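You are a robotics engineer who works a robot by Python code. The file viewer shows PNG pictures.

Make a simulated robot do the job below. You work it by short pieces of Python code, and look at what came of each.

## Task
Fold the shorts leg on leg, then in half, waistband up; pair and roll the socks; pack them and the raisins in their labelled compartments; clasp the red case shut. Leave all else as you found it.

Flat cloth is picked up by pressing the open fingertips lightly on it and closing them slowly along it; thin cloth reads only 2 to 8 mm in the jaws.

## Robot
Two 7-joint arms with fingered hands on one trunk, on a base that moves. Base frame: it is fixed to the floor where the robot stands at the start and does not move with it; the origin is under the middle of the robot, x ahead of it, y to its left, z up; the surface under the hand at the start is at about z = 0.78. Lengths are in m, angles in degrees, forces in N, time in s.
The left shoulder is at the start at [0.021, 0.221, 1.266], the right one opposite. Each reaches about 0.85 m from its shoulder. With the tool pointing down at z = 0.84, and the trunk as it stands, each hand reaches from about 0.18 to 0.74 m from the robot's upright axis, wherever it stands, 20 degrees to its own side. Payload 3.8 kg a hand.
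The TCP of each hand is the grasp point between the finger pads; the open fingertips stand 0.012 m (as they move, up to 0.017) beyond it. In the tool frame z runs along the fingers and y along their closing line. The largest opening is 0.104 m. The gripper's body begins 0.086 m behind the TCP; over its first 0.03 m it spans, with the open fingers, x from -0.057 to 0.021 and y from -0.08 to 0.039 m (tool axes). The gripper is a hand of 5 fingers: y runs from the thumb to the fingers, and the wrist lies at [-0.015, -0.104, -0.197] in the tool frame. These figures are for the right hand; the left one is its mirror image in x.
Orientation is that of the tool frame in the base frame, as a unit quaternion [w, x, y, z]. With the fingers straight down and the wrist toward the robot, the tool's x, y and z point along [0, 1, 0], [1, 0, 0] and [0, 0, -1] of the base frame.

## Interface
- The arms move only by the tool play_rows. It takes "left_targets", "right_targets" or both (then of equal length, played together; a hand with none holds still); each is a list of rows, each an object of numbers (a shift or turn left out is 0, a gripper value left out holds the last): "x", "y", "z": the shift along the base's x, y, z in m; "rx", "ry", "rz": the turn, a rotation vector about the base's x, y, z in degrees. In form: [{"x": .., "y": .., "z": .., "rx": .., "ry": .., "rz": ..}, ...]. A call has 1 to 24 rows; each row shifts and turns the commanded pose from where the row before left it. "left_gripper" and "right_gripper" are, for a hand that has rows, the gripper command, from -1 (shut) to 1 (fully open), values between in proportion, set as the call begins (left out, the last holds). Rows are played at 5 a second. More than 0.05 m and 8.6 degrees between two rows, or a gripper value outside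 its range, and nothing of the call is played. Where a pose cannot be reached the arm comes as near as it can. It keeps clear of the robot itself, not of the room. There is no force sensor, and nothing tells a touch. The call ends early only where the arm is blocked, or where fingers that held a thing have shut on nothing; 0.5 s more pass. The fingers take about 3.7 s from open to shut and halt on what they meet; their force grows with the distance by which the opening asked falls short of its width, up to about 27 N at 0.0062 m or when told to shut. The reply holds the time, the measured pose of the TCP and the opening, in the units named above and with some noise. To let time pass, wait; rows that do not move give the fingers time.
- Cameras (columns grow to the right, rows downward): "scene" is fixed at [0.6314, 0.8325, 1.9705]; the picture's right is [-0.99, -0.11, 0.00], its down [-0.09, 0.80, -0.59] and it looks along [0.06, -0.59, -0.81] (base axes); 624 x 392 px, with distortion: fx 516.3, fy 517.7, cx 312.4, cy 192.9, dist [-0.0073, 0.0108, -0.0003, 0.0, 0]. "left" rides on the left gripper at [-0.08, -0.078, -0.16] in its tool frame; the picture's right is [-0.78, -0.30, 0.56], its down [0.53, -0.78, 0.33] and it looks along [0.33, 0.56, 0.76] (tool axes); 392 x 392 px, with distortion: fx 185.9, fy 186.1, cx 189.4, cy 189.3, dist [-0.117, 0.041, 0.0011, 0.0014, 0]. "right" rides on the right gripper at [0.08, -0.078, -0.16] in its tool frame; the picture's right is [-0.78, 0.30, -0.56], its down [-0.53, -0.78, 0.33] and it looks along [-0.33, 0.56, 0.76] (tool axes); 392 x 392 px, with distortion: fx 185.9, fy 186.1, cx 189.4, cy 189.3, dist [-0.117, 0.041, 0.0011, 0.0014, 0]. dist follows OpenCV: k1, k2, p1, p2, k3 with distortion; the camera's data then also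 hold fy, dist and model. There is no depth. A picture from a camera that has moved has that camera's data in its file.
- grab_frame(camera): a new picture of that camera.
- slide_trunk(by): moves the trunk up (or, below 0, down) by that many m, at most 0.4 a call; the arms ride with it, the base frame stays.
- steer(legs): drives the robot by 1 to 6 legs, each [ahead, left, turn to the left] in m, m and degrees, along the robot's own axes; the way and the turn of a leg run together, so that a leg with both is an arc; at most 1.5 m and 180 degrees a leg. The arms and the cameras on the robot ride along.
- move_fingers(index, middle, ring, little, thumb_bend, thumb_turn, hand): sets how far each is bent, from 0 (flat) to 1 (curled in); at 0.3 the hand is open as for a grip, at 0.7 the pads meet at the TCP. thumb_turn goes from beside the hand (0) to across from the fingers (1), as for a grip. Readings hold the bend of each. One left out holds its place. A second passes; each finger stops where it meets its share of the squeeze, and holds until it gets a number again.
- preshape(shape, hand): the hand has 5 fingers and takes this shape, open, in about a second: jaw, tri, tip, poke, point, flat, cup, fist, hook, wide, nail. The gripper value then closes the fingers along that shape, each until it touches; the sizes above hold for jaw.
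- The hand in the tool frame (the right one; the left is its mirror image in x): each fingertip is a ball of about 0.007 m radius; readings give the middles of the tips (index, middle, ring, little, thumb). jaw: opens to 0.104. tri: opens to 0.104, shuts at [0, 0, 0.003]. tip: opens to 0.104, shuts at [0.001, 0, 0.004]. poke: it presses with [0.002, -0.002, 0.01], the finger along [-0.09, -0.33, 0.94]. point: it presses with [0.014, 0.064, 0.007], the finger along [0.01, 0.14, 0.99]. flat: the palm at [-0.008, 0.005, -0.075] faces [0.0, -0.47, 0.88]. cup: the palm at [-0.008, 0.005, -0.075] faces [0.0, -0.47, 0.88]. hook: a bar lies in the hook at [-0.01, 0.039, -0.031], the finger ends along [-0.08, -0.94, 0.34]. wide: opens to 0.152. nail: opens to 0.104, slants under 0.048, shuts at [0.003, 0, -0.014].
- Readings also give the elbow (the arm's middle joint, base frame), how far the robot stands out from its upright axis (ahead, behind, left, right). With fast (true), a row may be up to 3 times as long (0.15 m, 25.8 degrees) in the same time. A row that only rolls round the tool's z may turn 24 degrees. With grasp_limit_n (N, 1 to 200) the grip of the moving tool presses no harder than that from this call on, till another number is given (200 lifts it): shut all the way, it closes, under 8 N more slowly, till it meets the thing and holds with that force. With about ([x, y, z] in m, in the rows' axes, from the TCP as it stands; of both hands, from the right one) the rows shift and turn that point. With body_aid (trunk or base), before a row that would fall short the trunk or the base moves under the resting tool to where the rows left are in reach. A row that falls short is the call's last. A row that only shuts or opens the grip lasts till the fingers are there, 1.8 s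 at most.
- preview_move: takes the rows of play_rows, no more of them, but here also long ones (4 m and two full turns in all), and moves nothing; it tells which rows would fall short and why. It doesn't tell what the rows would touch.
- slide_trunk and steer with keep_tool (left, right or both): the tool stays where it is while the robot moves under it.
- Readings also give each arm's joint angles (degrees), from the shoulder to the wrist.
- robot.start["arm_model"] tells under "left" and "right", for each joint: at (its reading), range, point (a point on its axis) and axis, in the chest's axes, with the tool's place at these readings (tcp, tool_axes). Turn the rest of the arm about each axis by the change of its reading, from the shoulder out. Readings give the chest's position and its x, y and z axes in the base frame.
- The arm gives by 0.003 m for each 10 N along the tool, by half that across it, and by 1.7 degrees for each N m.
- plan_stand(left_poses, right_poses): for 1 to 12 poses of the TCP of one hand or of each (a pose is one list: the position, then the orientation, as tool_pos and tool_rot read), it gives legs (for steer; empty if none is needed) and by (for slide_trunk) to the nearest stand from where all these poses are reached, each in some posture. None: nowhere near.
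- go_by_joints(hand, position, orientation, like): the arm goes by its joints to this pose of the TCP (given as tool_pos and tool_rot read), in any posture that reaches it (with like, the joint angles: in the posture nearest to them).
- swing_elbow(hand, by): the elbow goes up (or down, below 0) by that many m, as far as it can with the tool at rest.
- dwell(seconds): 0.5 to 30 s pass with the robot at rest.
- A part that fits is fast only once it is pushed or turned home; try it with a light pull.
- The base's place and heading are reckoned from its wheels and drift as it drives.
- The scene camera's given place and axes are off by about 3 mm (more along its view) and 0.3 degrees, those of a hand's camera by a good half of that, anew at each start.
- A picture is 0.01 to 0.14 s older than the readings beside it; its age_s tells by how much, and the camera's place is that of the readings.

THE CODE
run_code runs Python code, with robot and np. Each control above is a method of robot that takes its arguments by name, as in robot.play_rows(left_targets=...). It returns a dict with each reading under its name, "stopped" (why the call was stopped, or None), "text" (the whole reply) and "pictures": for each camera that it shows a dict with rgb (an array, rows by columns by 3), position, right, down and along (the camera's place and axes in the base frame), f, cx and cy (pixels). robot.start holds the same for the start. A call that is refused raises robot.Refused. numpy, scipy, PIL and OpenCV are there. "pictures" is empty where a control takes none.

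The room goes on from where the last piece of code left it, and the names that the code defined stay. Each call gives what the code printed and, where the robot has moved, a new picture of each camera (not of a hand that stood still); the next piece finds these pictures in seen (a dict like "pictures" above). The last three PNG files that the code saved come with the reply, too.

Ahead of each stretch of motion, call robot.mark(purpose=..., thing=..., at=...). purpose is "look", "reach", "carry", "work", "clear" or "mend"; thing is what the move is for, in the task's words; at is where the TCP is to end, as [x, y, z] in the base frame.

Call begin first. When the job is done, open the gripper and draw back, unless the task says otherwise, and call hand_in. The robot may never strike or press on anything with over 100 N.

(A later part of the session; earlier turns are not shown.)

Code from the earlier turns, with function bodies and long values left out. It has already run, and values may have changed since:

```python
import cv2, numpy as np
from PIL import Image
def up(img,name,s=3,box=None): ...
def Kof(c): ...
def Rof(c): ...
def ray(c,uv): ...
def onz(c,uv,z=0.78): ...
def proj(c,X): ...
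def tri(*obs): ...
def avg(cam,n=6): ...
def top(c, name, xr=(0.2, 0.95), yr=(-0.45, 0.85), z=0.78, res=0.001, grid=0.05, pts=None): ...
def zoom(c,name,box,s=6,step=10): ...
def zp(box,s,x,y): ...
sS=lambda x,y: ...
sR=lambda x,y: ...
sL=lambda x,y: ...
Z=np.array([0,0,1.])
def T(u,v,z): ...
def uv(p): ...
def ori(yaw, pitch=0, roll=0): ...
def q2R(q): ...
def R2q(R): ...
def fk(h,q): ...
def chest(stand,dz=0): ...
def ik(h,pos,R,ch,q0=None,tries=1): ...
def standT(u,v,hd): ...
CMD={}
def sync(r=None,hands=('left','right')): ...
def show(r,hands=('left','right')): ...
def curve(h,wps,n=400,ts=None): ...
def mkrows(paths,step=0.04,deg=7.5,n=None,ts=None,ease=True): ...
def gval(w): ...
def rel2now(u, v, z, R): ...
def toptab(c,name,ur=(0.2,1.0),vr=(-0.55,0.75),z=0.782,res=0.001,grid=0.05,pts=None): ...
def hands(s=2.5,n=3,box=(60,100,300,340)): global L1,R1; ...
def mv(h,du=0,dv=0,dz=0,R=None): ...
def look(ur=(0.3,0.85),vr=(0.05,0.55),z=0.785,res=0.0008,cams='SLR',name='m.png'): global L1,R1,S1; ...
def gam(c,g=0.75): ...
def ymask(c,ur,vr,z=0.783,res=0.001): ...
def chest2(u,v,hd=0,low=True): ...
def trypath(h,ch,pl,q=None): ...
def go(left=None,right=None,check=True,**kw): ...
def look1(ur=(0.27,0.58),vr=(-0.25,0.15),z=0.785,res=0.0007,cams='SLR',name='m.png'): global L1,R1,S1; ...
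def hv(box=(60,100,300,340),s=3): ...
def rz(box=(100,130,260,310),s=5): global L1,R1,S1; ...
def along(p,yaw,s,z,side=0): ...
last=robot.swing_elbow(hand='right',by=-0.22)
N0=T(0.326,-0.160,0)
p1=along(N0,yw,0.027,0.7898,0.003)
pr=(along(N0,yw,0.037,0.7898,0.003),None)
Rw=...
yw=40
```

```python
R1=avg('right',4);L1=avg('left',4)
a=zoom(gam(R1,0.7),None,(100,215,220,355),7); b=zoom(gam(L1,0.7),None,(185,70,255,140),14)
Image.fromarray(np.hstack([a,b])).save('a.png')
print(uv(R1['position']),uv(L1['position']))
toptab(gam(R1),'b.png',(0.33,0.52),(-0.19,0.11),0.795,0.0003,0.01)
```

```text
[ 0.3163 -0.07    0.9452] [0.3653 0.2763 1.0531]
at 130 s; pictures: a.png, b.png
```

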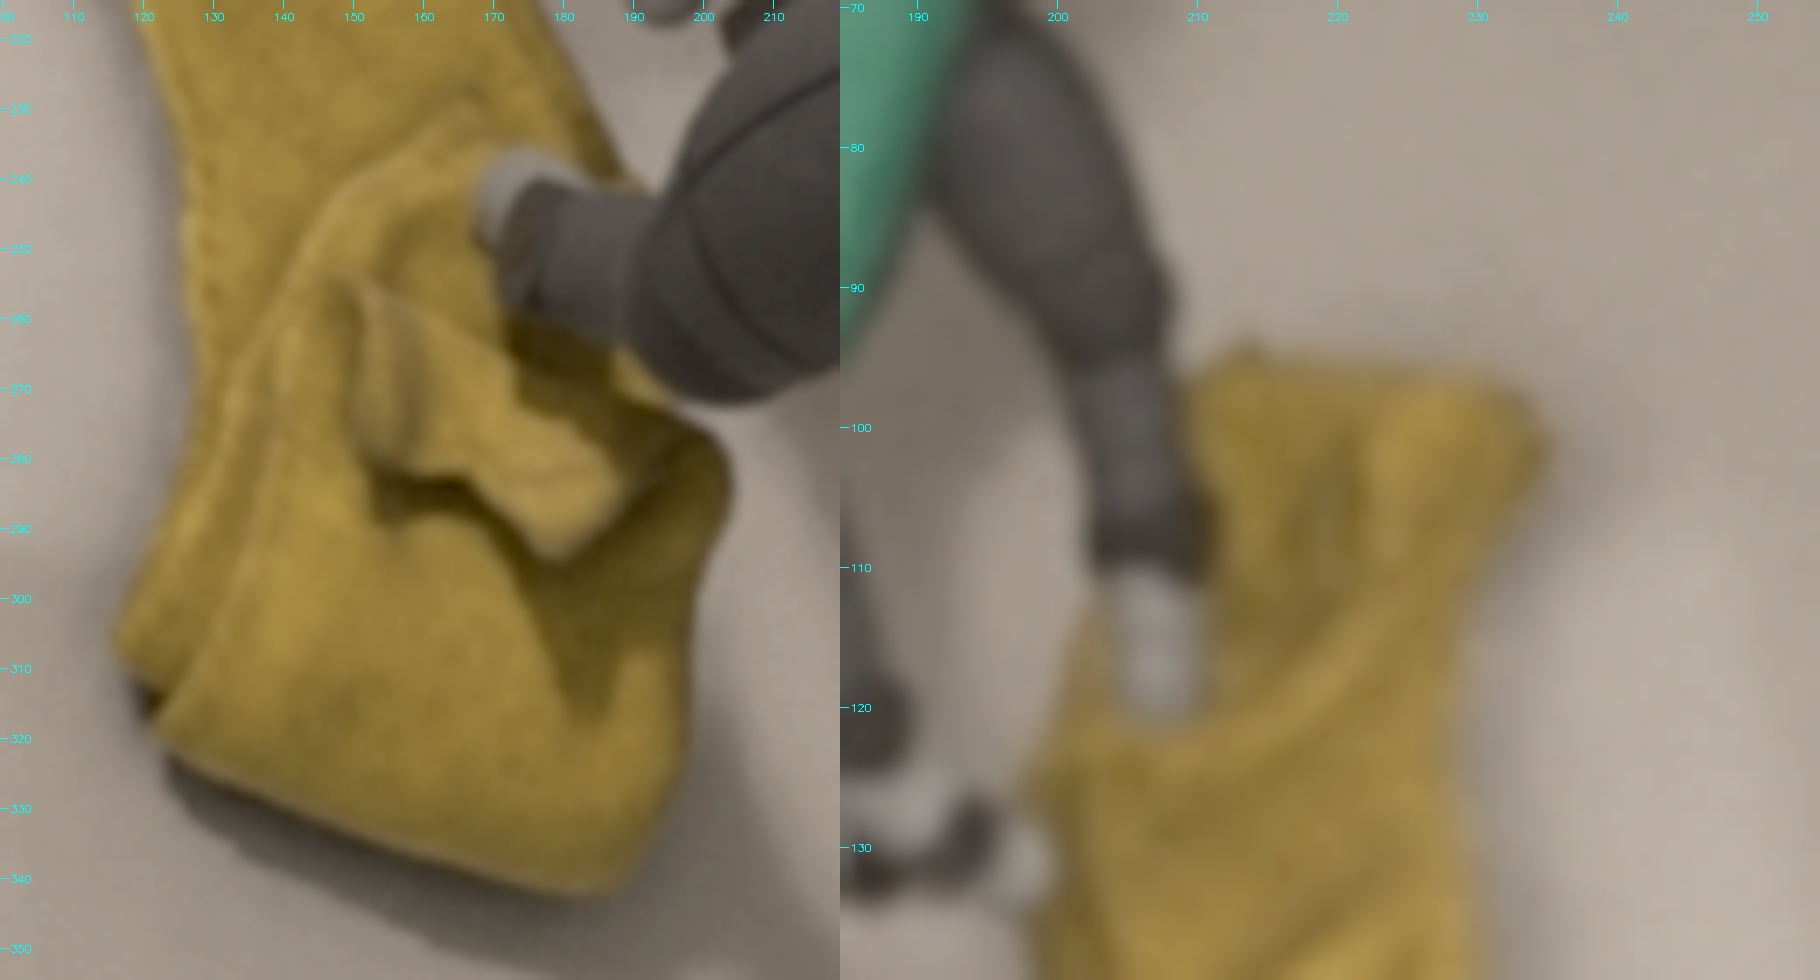

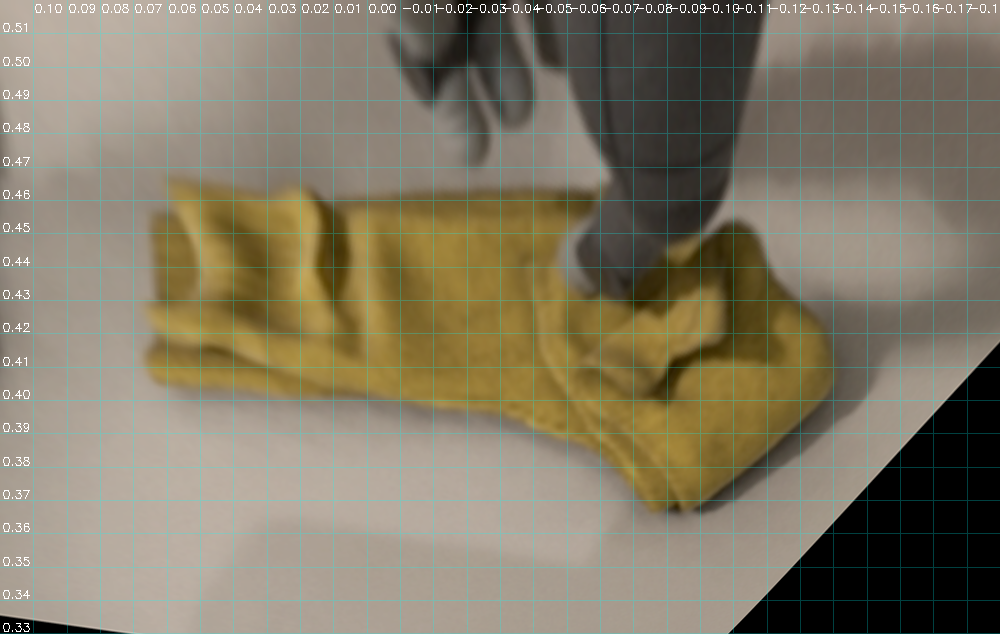

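```python
robot.mark(purpose='reach',thing='socks',at=[float(x) for x in T(0.410,-0.088,0.7935)])
C=T(0.410,-0.088,0); yw=46
Rw=[(T(0.452,-0.055,0.832),ori(43,10,0)),(along(C,yw,0.008,0.835),ori(yw,4,0)),(along(C,yw,0,0.82),ori(yw,2.5,0)),(along(C,yw,0,0.794),ori(yw,2.5,0))]
go(right=Rw,rw=0.1,ts=[0.2,0.6,0.8,1],n=16,ease=False)
print(last['right_fingertips'])
rz((100,150,260,330)); look1()
```

```text
16 rows
t 133.6 stopped None base [0.0302, 0.1054, 1.5] chest [0.0366, 0.1045, 1.1659]
  right uvz [ 0.4091 -0.0872  0.7945] err mm [-0.9  0.8  0.5] deg [ 0.1 -0.1 -0.1] w 0.097 bend [0.32, 0.31, 0.32, 0.32, 0.34, 0.98] q [1, 30, -13, 126, 46, -74, -27]
[[0.0063, 0.0563, 0.0041], [-0.011, 0.0576, 0.0036], [-0.0275, 0.057, 0.0006], [-0.043, 0.0546, -0.0182], [0.0004, -0.0586, 0.0016]]
at 134 s; pictures: scene, right, h.png, m.png
```

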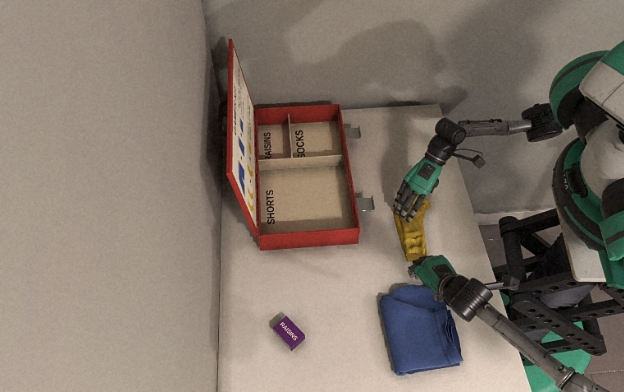

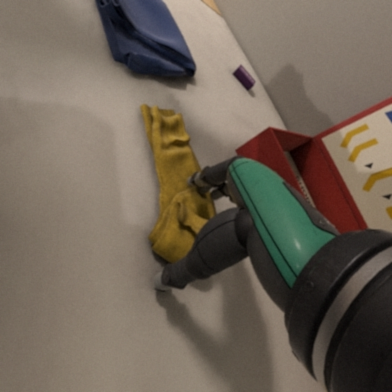

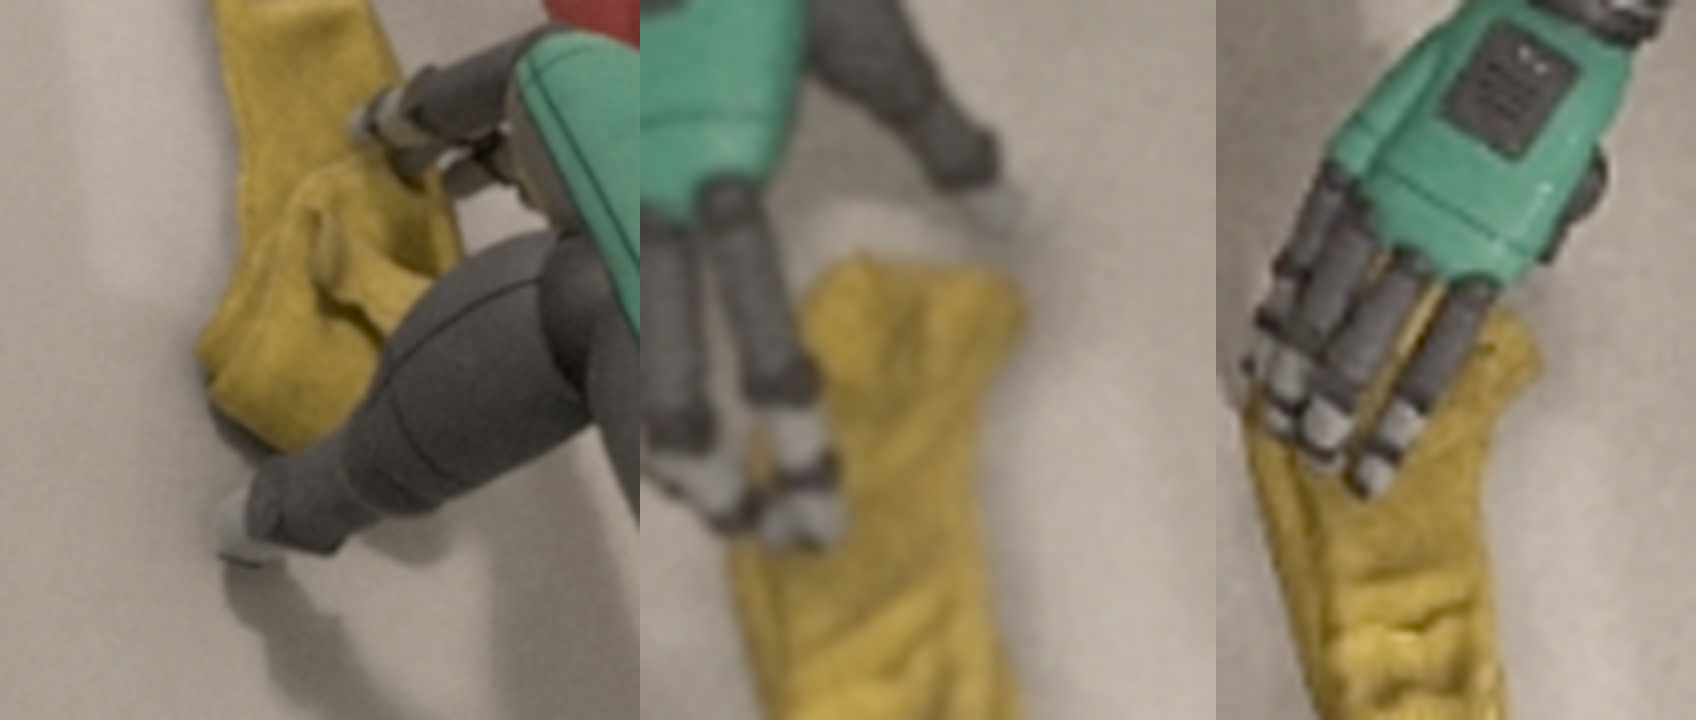

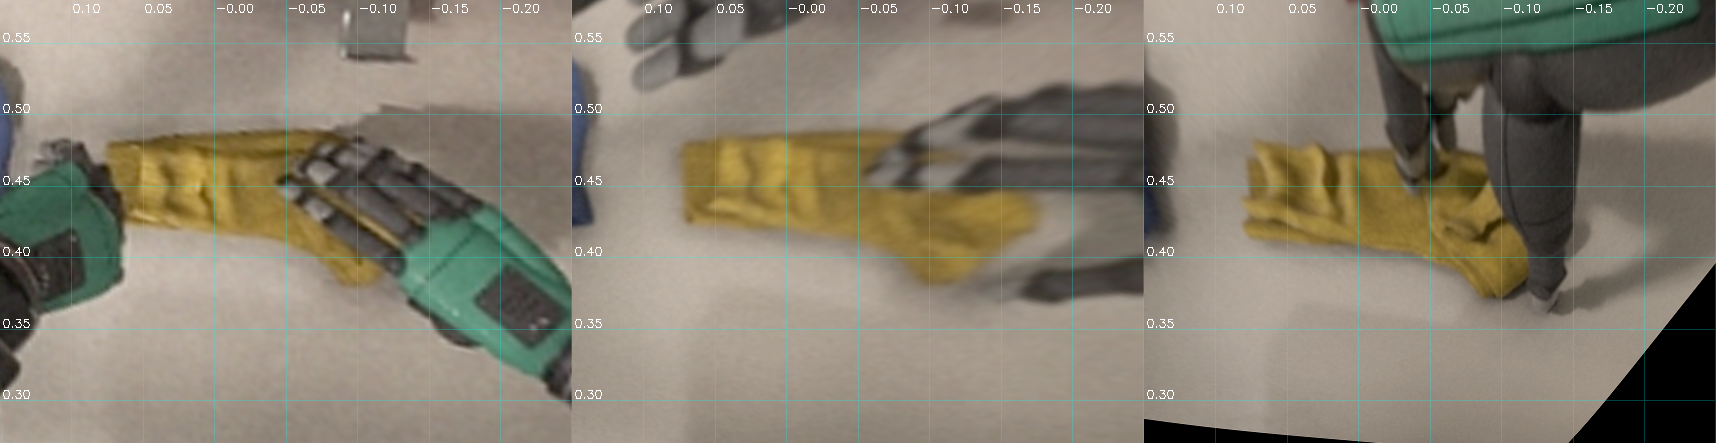

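```python
robot.mark(purpose='work',thing='socks',at=[float(x) for x in along(C,yw,-0.022,0.794)])
pr=(along(C,yw,-0.022,0.7935),ori(yw,4,0))
go(right=[pr],rw=0.052,n=9,ease=False)
print(last['right_fingertips'])
rz((100,150,260,330)); look1()
```

```text
9 rows
t 135.6 stopped None base [0.0302, 0.1054, 1.5] chest [0.0365, 0.1045, 1.1659]
  right uvz [ 0.394  -0.1036  0.7935] err mm [-0.7  0.2  0. ] deg [-0.  -0.3 -0.3] w 0.0505 bend [0.5, 0.5, 0.5, 0.5, 0.51, 1.0] q [-5, 32, -8, 128, 50, -71, -30]
[[0.0064, 0.0331, 0.0041], [-0.0111, 0.0332, 0.0042], [-0.0287, 0.0325, 0.0011], [-0.0425, 0.0356, -0.0122], [0.0007, -0.0336, 0.0027]]
at 136 s; pictures: scene, right, h.png, m.png
```

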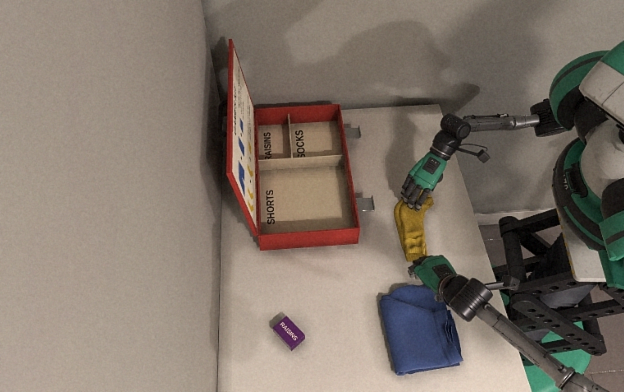

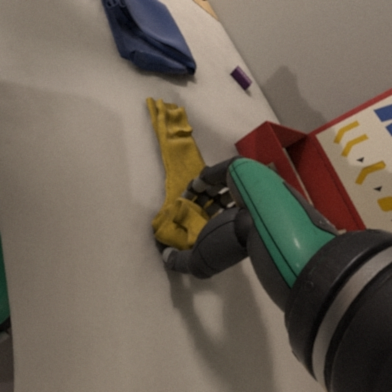

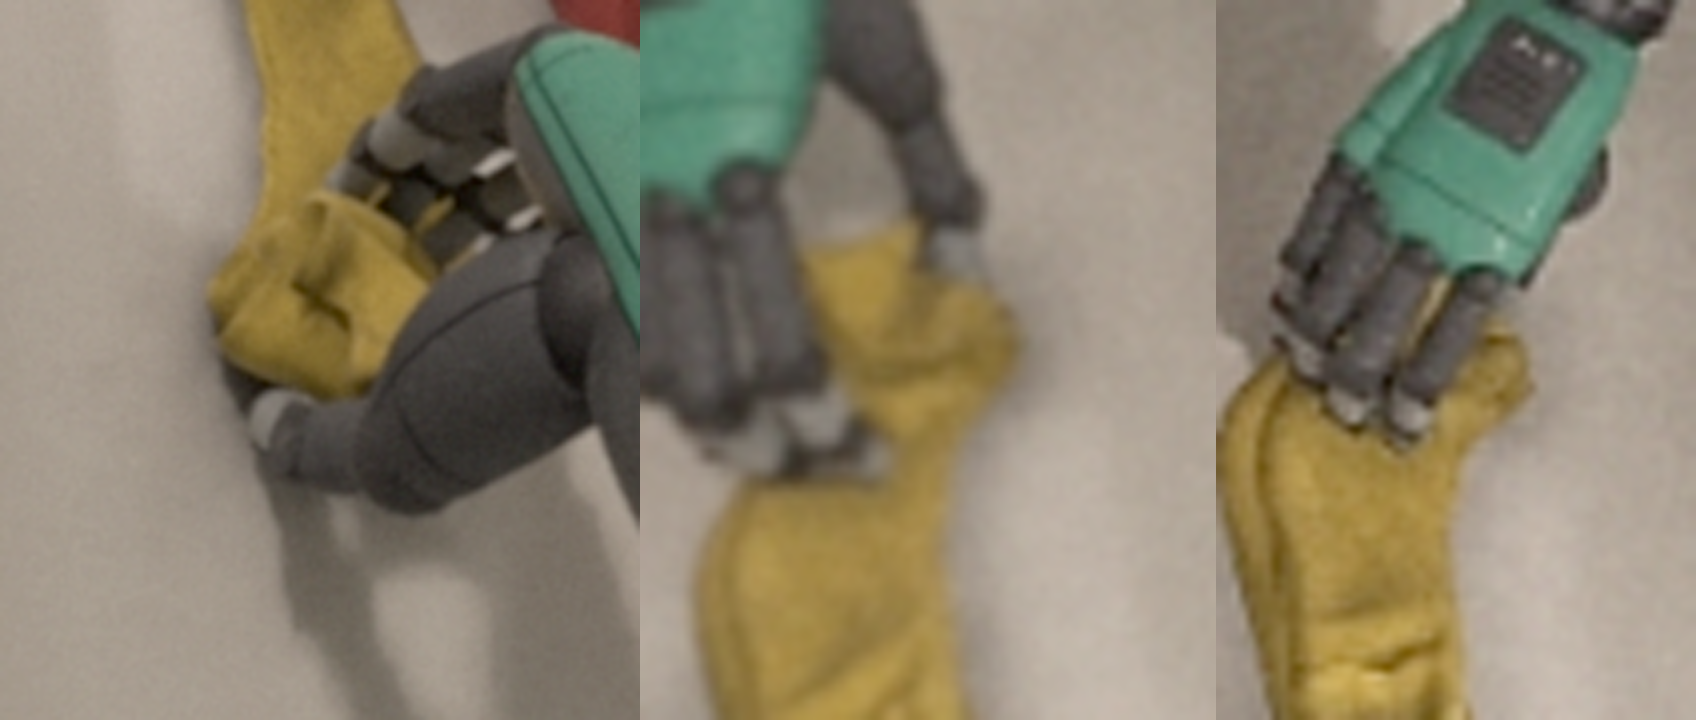

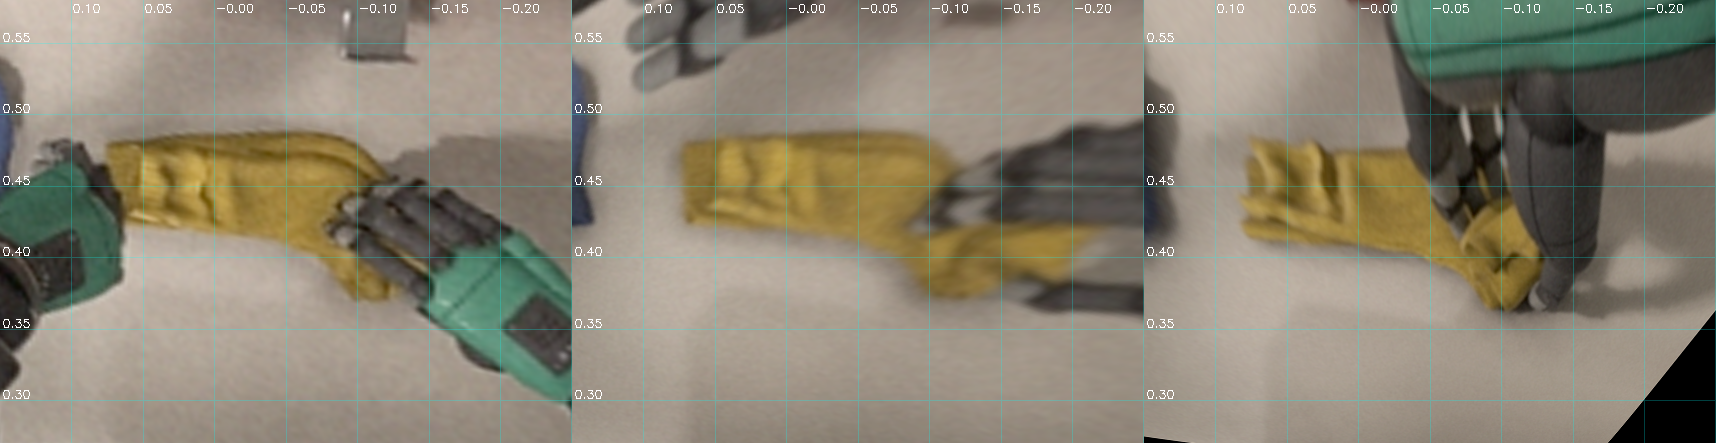

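```python
pr=(along(C,yw,-0.027,0.7945),ori(yw,15,0))
go(right=[pr,pr],ts=[0.75,1],rw=0,n=11,ease=False,grasp_limit_n=10)
print(last['right_fingertips'])
rz((100,150,260,330))
```

```text
11 rows
t 138.6 stopped None base [0.0302, 0.1054, 1.5] chest [0.0365, 0.1045, 1.1659]
  right uvz [ 0.3902 -0.1073  0.7952] err mm [-1.1  0.1  0.7] deg [ 0.1 -0.1 -0.2] w 0.0 bend [0.67, 0.7, 0.72, 0.72, 0.7, 1.0] q [-14, 31, 0, 128, 62, -60, -42]
[[0.0066, 0.0061, 0.0051], [-0.0112, 0.0056, 0.0048], [-0.0282, -0.0005, -0.0007], [-0.0424, 0.0009, -0.0124], [-0.0003, -0.0118, 0.0042]]
at 139 s; pictures: scene, right, h.png
```

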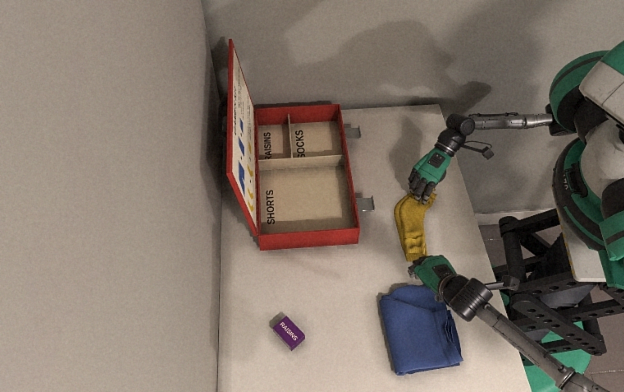

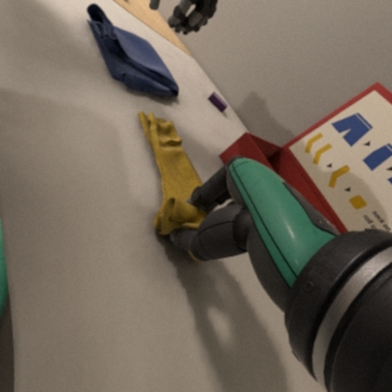

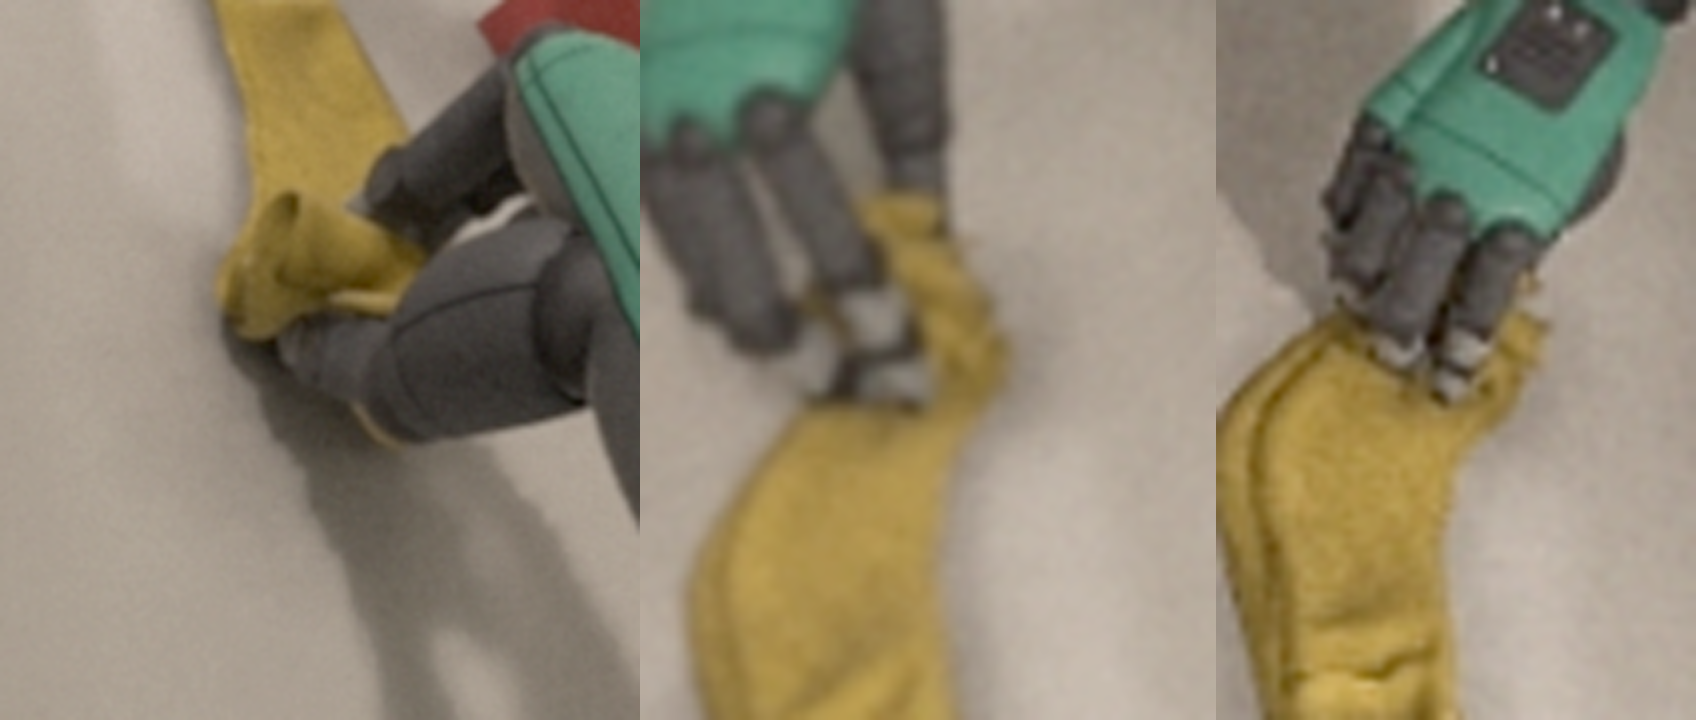

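```python
p0=CMD['right'][0].copy()
Rw=[(along(p0,48,0.006,0.805),ori(49,-8,0)),(along(p0,48,0.018,0.812),ori(54,-35,0)),(along(p0,48,0.030,0.808),ori(58,-55,0))]
go(right=Rw,n=12)
rz((100,150,260,330))
```

```text
12 rows
t 141.5 stopped None base [0.0302, 0.1054, 1.5] chest [0.0367, 0.1048, 1.1653]
  right uvz [ 0.4105 -0.0849  0.8088] err mm [-0.8  0.2  0.8] deg [-0.3 -0.3  0.1] w 0.0 bend [0.67, 0.71, 0.72, 0.72, 0.7, 1.0] q [55, 22, -66, 95, 50, -116, -7]
at 142 s; pictures: scene, right, h.png
```

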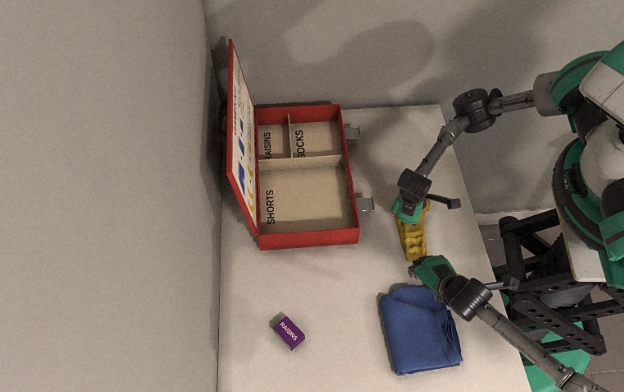

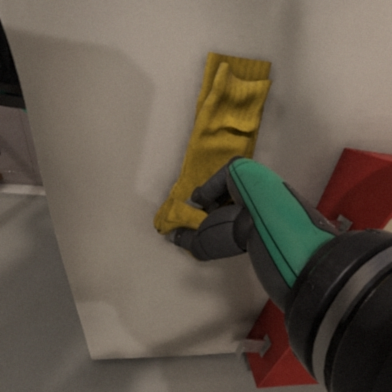

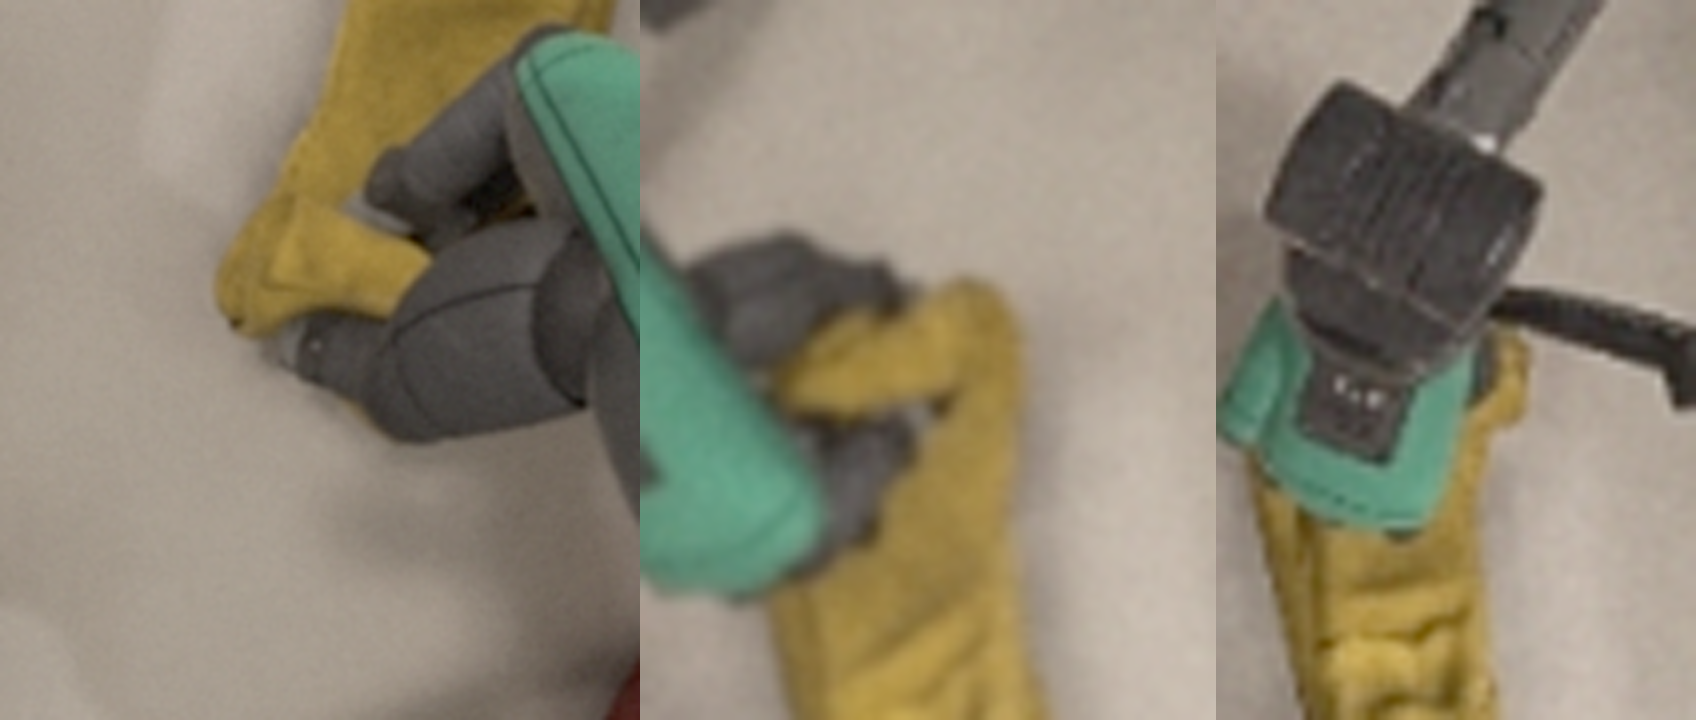

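```python
p1=CMD['right'][0].copy()
go(right=[(along(p1,60,0.006,0.812),ori(60,-46,0))],n=5,rw=0.018,ease=False,quiet=True,grasp_limit_n=200)
go(right=[(along(p1,62,0.042,0.811),ori(64,-40,0)),(along(p1,64,0.055,0.826),ori(68,-15,0)),(along(p1,64,0.03,0.84),ori(72,10,0))],n=14,rw=0.02)
rz((80,150,260,350)); look1()
```

```text
14 rows
t 147.1 stopped None base [0.0302, 0.1054, 1.6] chest [0.0362, 0.1043, 1.1661]
  right uvz [ 0.4235 -0.059   0.8406] err mm [-0.9 -0.8  0.6] deg [ 0.3 -0.2 -0.2] w 0.0187 bend [0.62, 0.62, 0.63, 0.63, 0.64, 1.0] q [33, 55, -42, 118, 88, -57, -43]
at 147 s; pictures: scene, right, h.png, m.png
```

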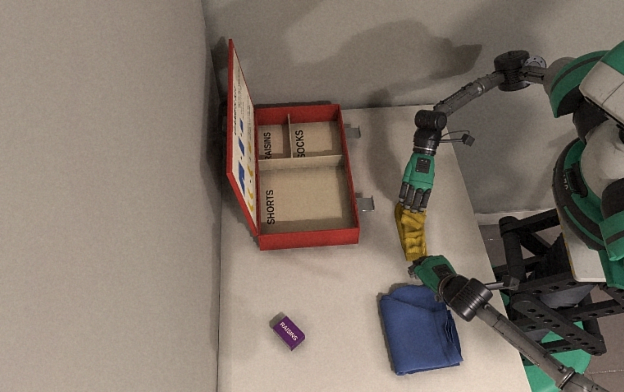

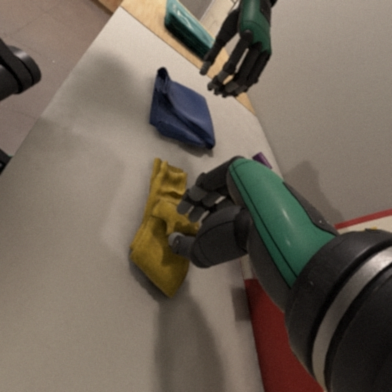

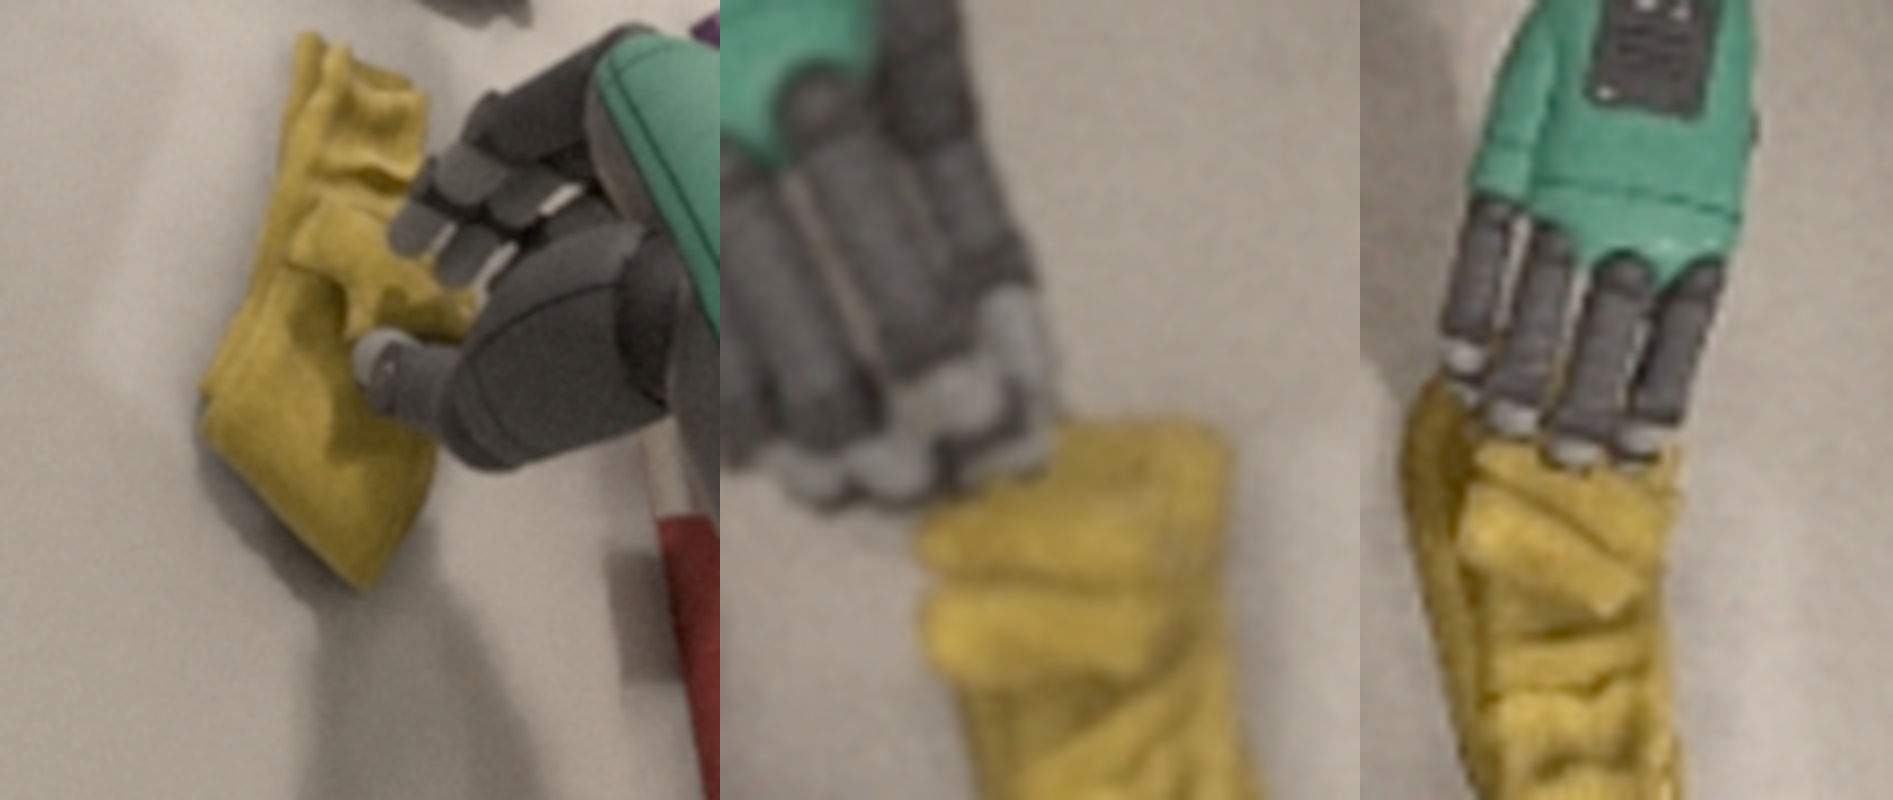

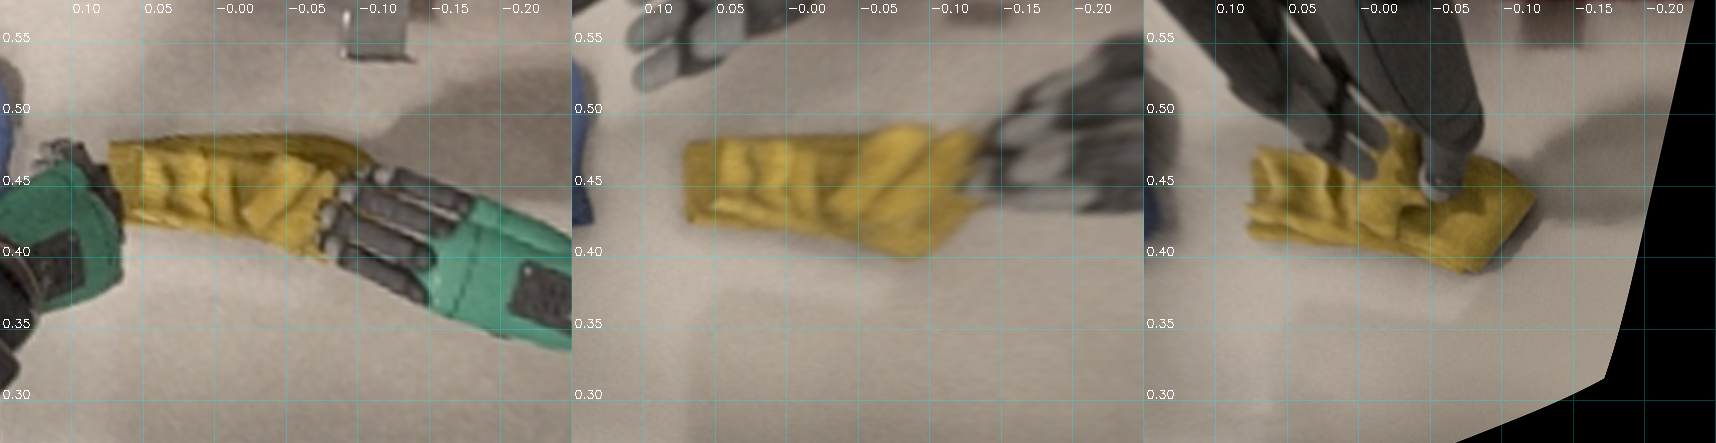

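```python
R1=avg('right',4);L1=avg('left',4);S1=avg('scene',6)
a=zoom(gam(R1,0.7),None,(120,150,220,305),6); b=zoom(gam(L1,0.7),None,(185,95,247,188),10); c=zoom(gam(S1,0.7),None,(385,195,447,288),10)
Image.fromarray(np.hstack([a,b,c])).save('a.png')
print(uv(R1['position']),uv(L1['position']))
```

```text
[ 0.3147 -0.1336  0.9841] [0.3654 0.2762 1.0531]
at 147 s; pictures: a.png
```

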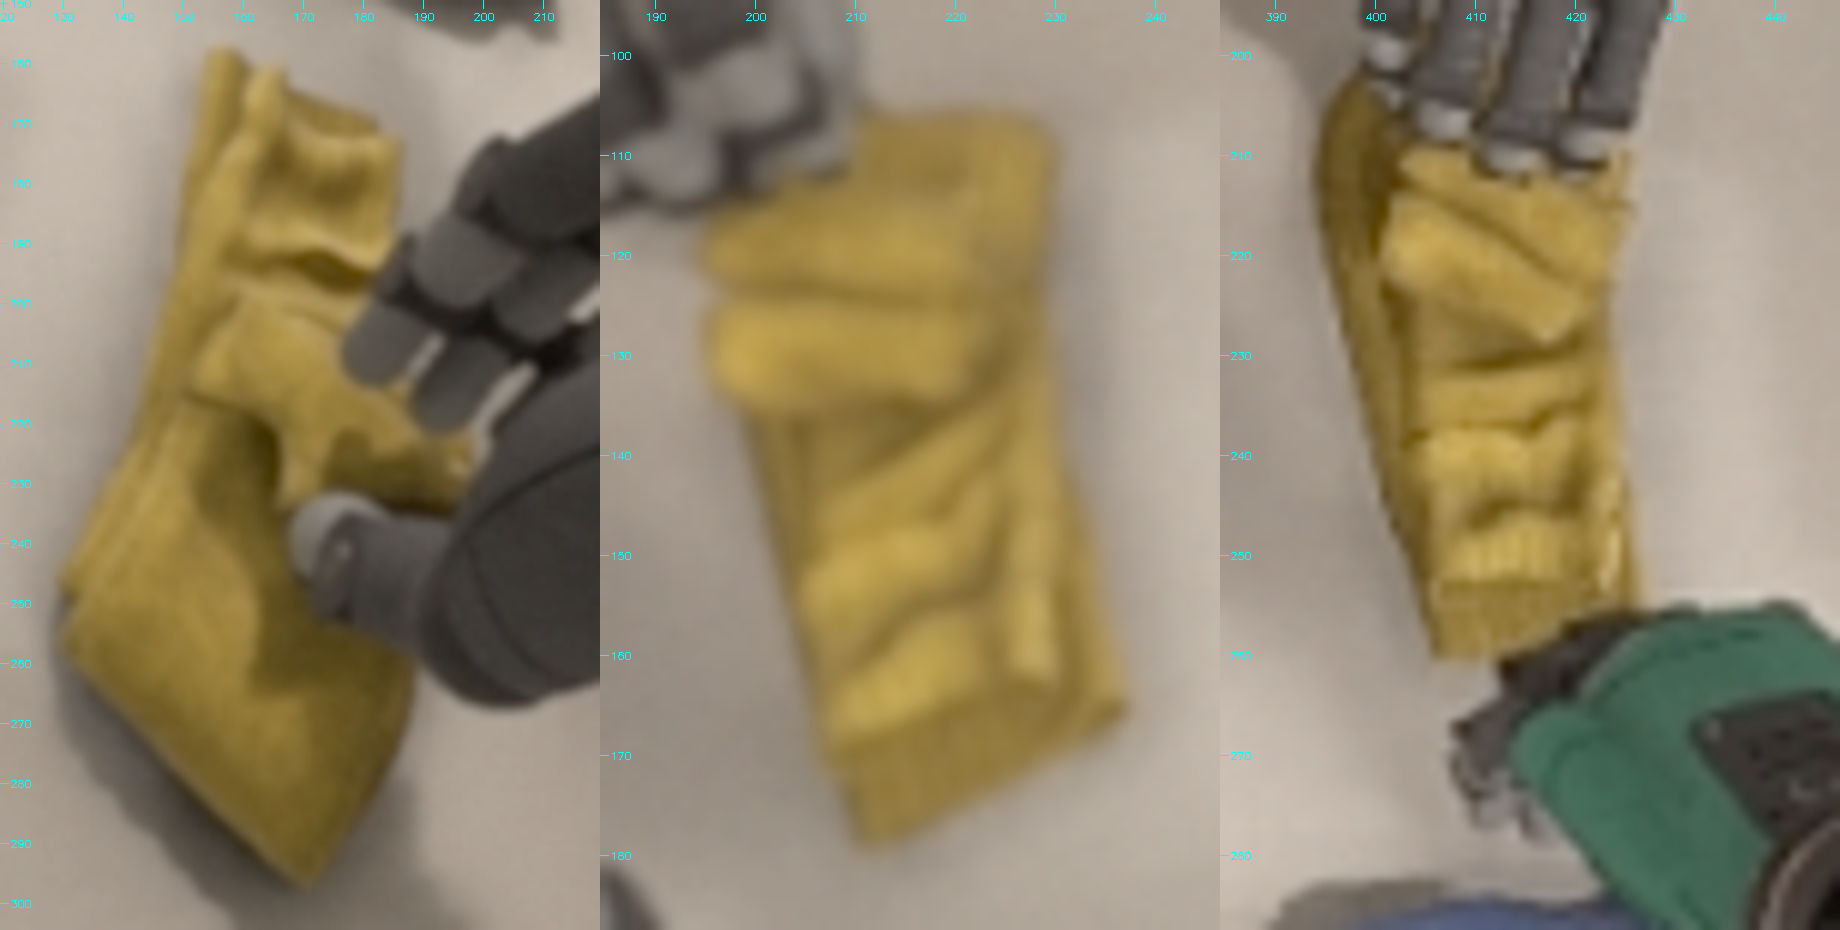

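```python
robot.mark(purpose='mend',thing='socks toes',at=[float(x) for x in T(0.435,-0.036,0.7975)])
C=T(0.434,-0.035,0); yw=60
Rw=[(along(C,yw,-0.004,0.835),ori(yw+3,2,0)),(along(C,yw,0,0.82),ori(yw,-3,0)),(along(C,yw,0,0.797),ori(yw,-3,0))]
go(right=Rw,rw=0.058,ts=[0.45,0.7,1],n=10,ease=False)
rz((100,150,260,330)); look1()
```

```text
10 rows
t 149.8 stopped None base [0.0302, 0.1054, 1.5] chest [0.0363, 0.1045, 1.1661]
  right uvz [ 0.4335 -0.0354  0.7972] err mm [-0.5 -0.4  0.2] deg [-0.2 -0.2 -0.4] w 0.0573 bend [0.48, 0.48, 0.48, 0.48, 0.48, 1.0] q [38, 46, -52, 117, 60, -64, -16]
at 150 s; pictures: scene, right, h.png, m.png
```

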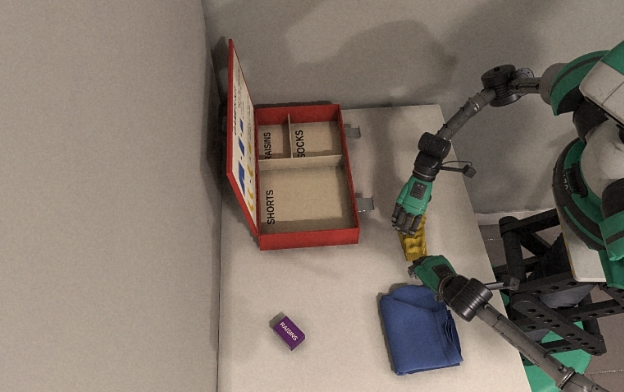

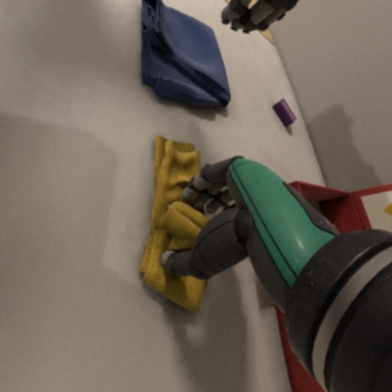

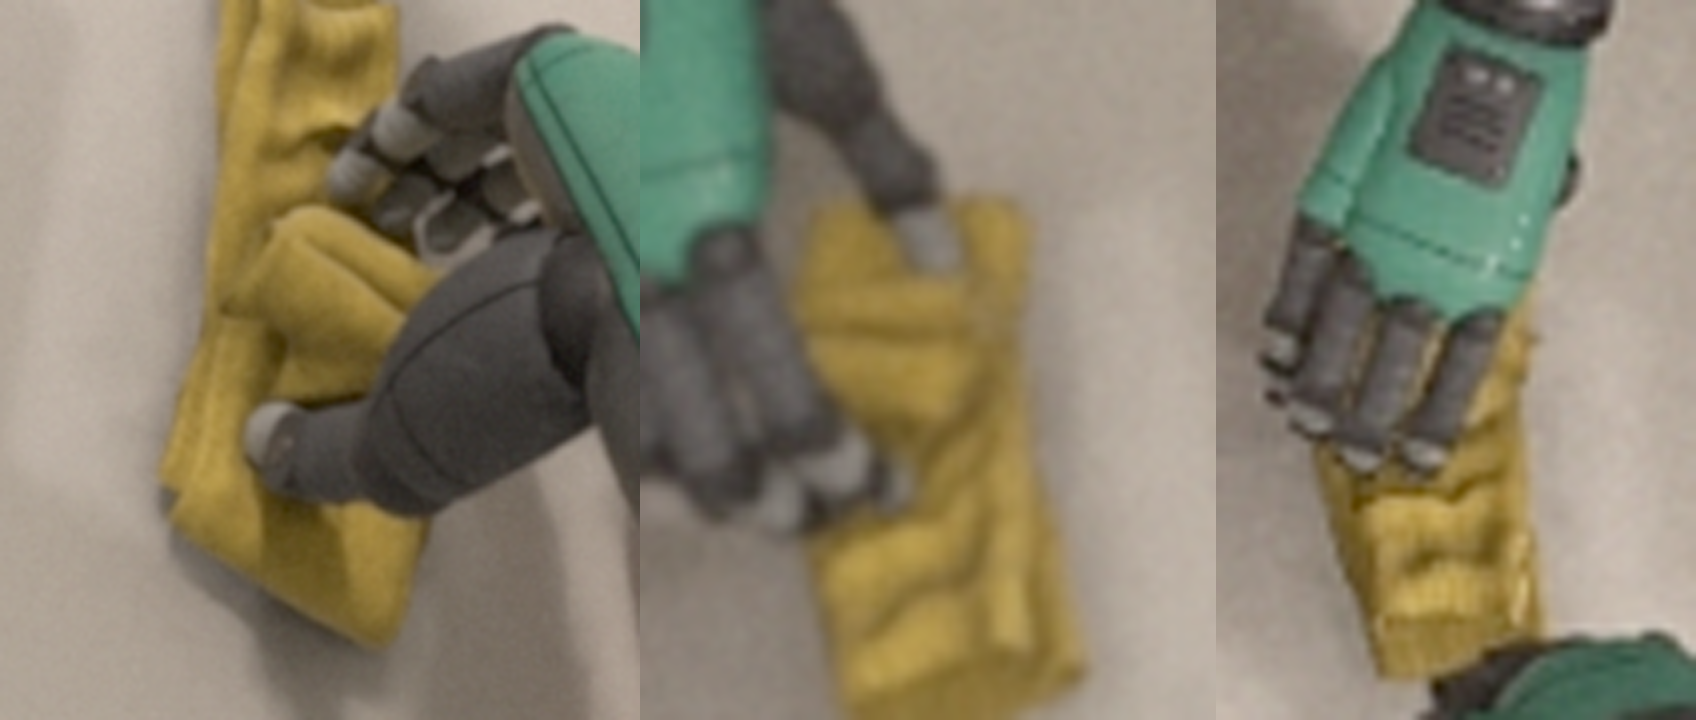

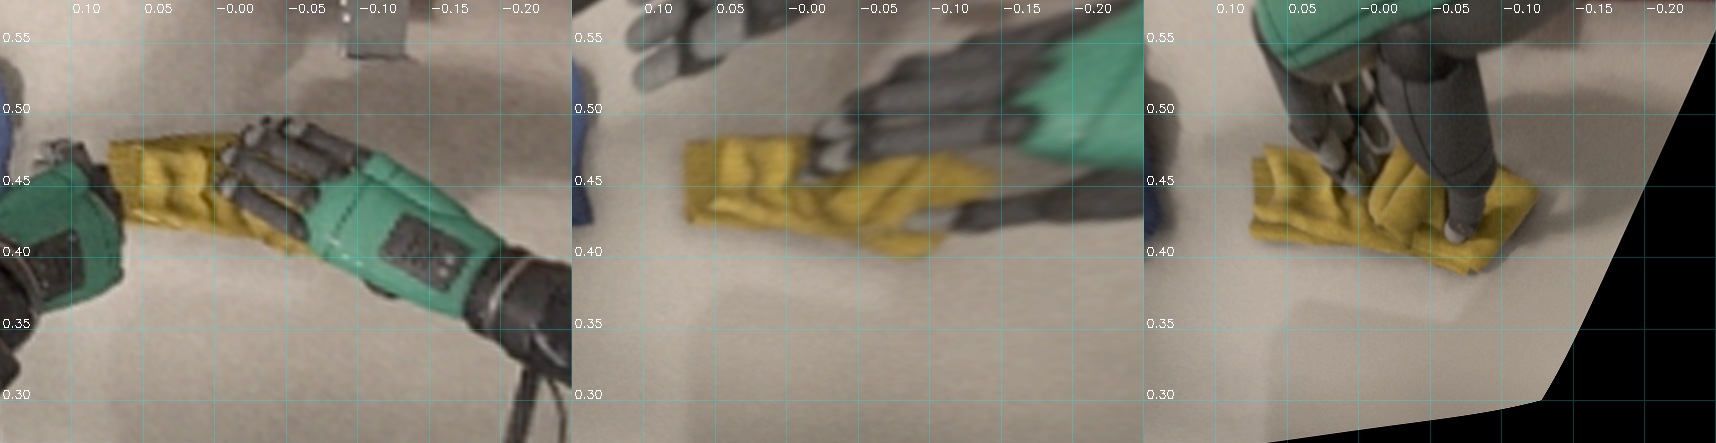

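```python
pr=(along(C,yw,-0.018,0.798),ori(yw,-3,0))
go(right=[pr,pr],ts=[0.8,1],rw=0,n=12,ease=False,quiet=True)
print(last['right_fingertips'])
robot.mark(purpose='carry',thing='socks',at=[float(x) for x in T(0.45,0.04,0.81)])
go(right=[(along(C,yw,-0.022,0.825),ori(yw,3,0)),(along(C,yw,-0.04,0.875),ori(yw,10,0))],n=7)
rz((90,150,260,350)); look1()
```

```text
[[0.0069, 0.0057, 0.0052], [-0.0134, 0.0032, 0.0049], [-0.0281, 0.0, -0.0004], [-0.0424, 0.0015, -0.0112], [-0.0001, -0.0111, 0.0033]]
7 rows
t 155.1 stopped None base [0.0302, 0.1054, 1.5] chest [0.0364, 0.1045, 1.1662]
  right uvz [ 0.4131 -0.0704  0.8763] err mm [-0.9 -0.8  1.3] deg [-0.  -0.2 -0.1] w 0.0 bend [0.67, 0.69, 0.72, 0.72, 0.7, 1.0] q [32, 65, -40, 128, 81, -50, -24]
at 155 s; pictures: scene, right, h.png, m.png
```

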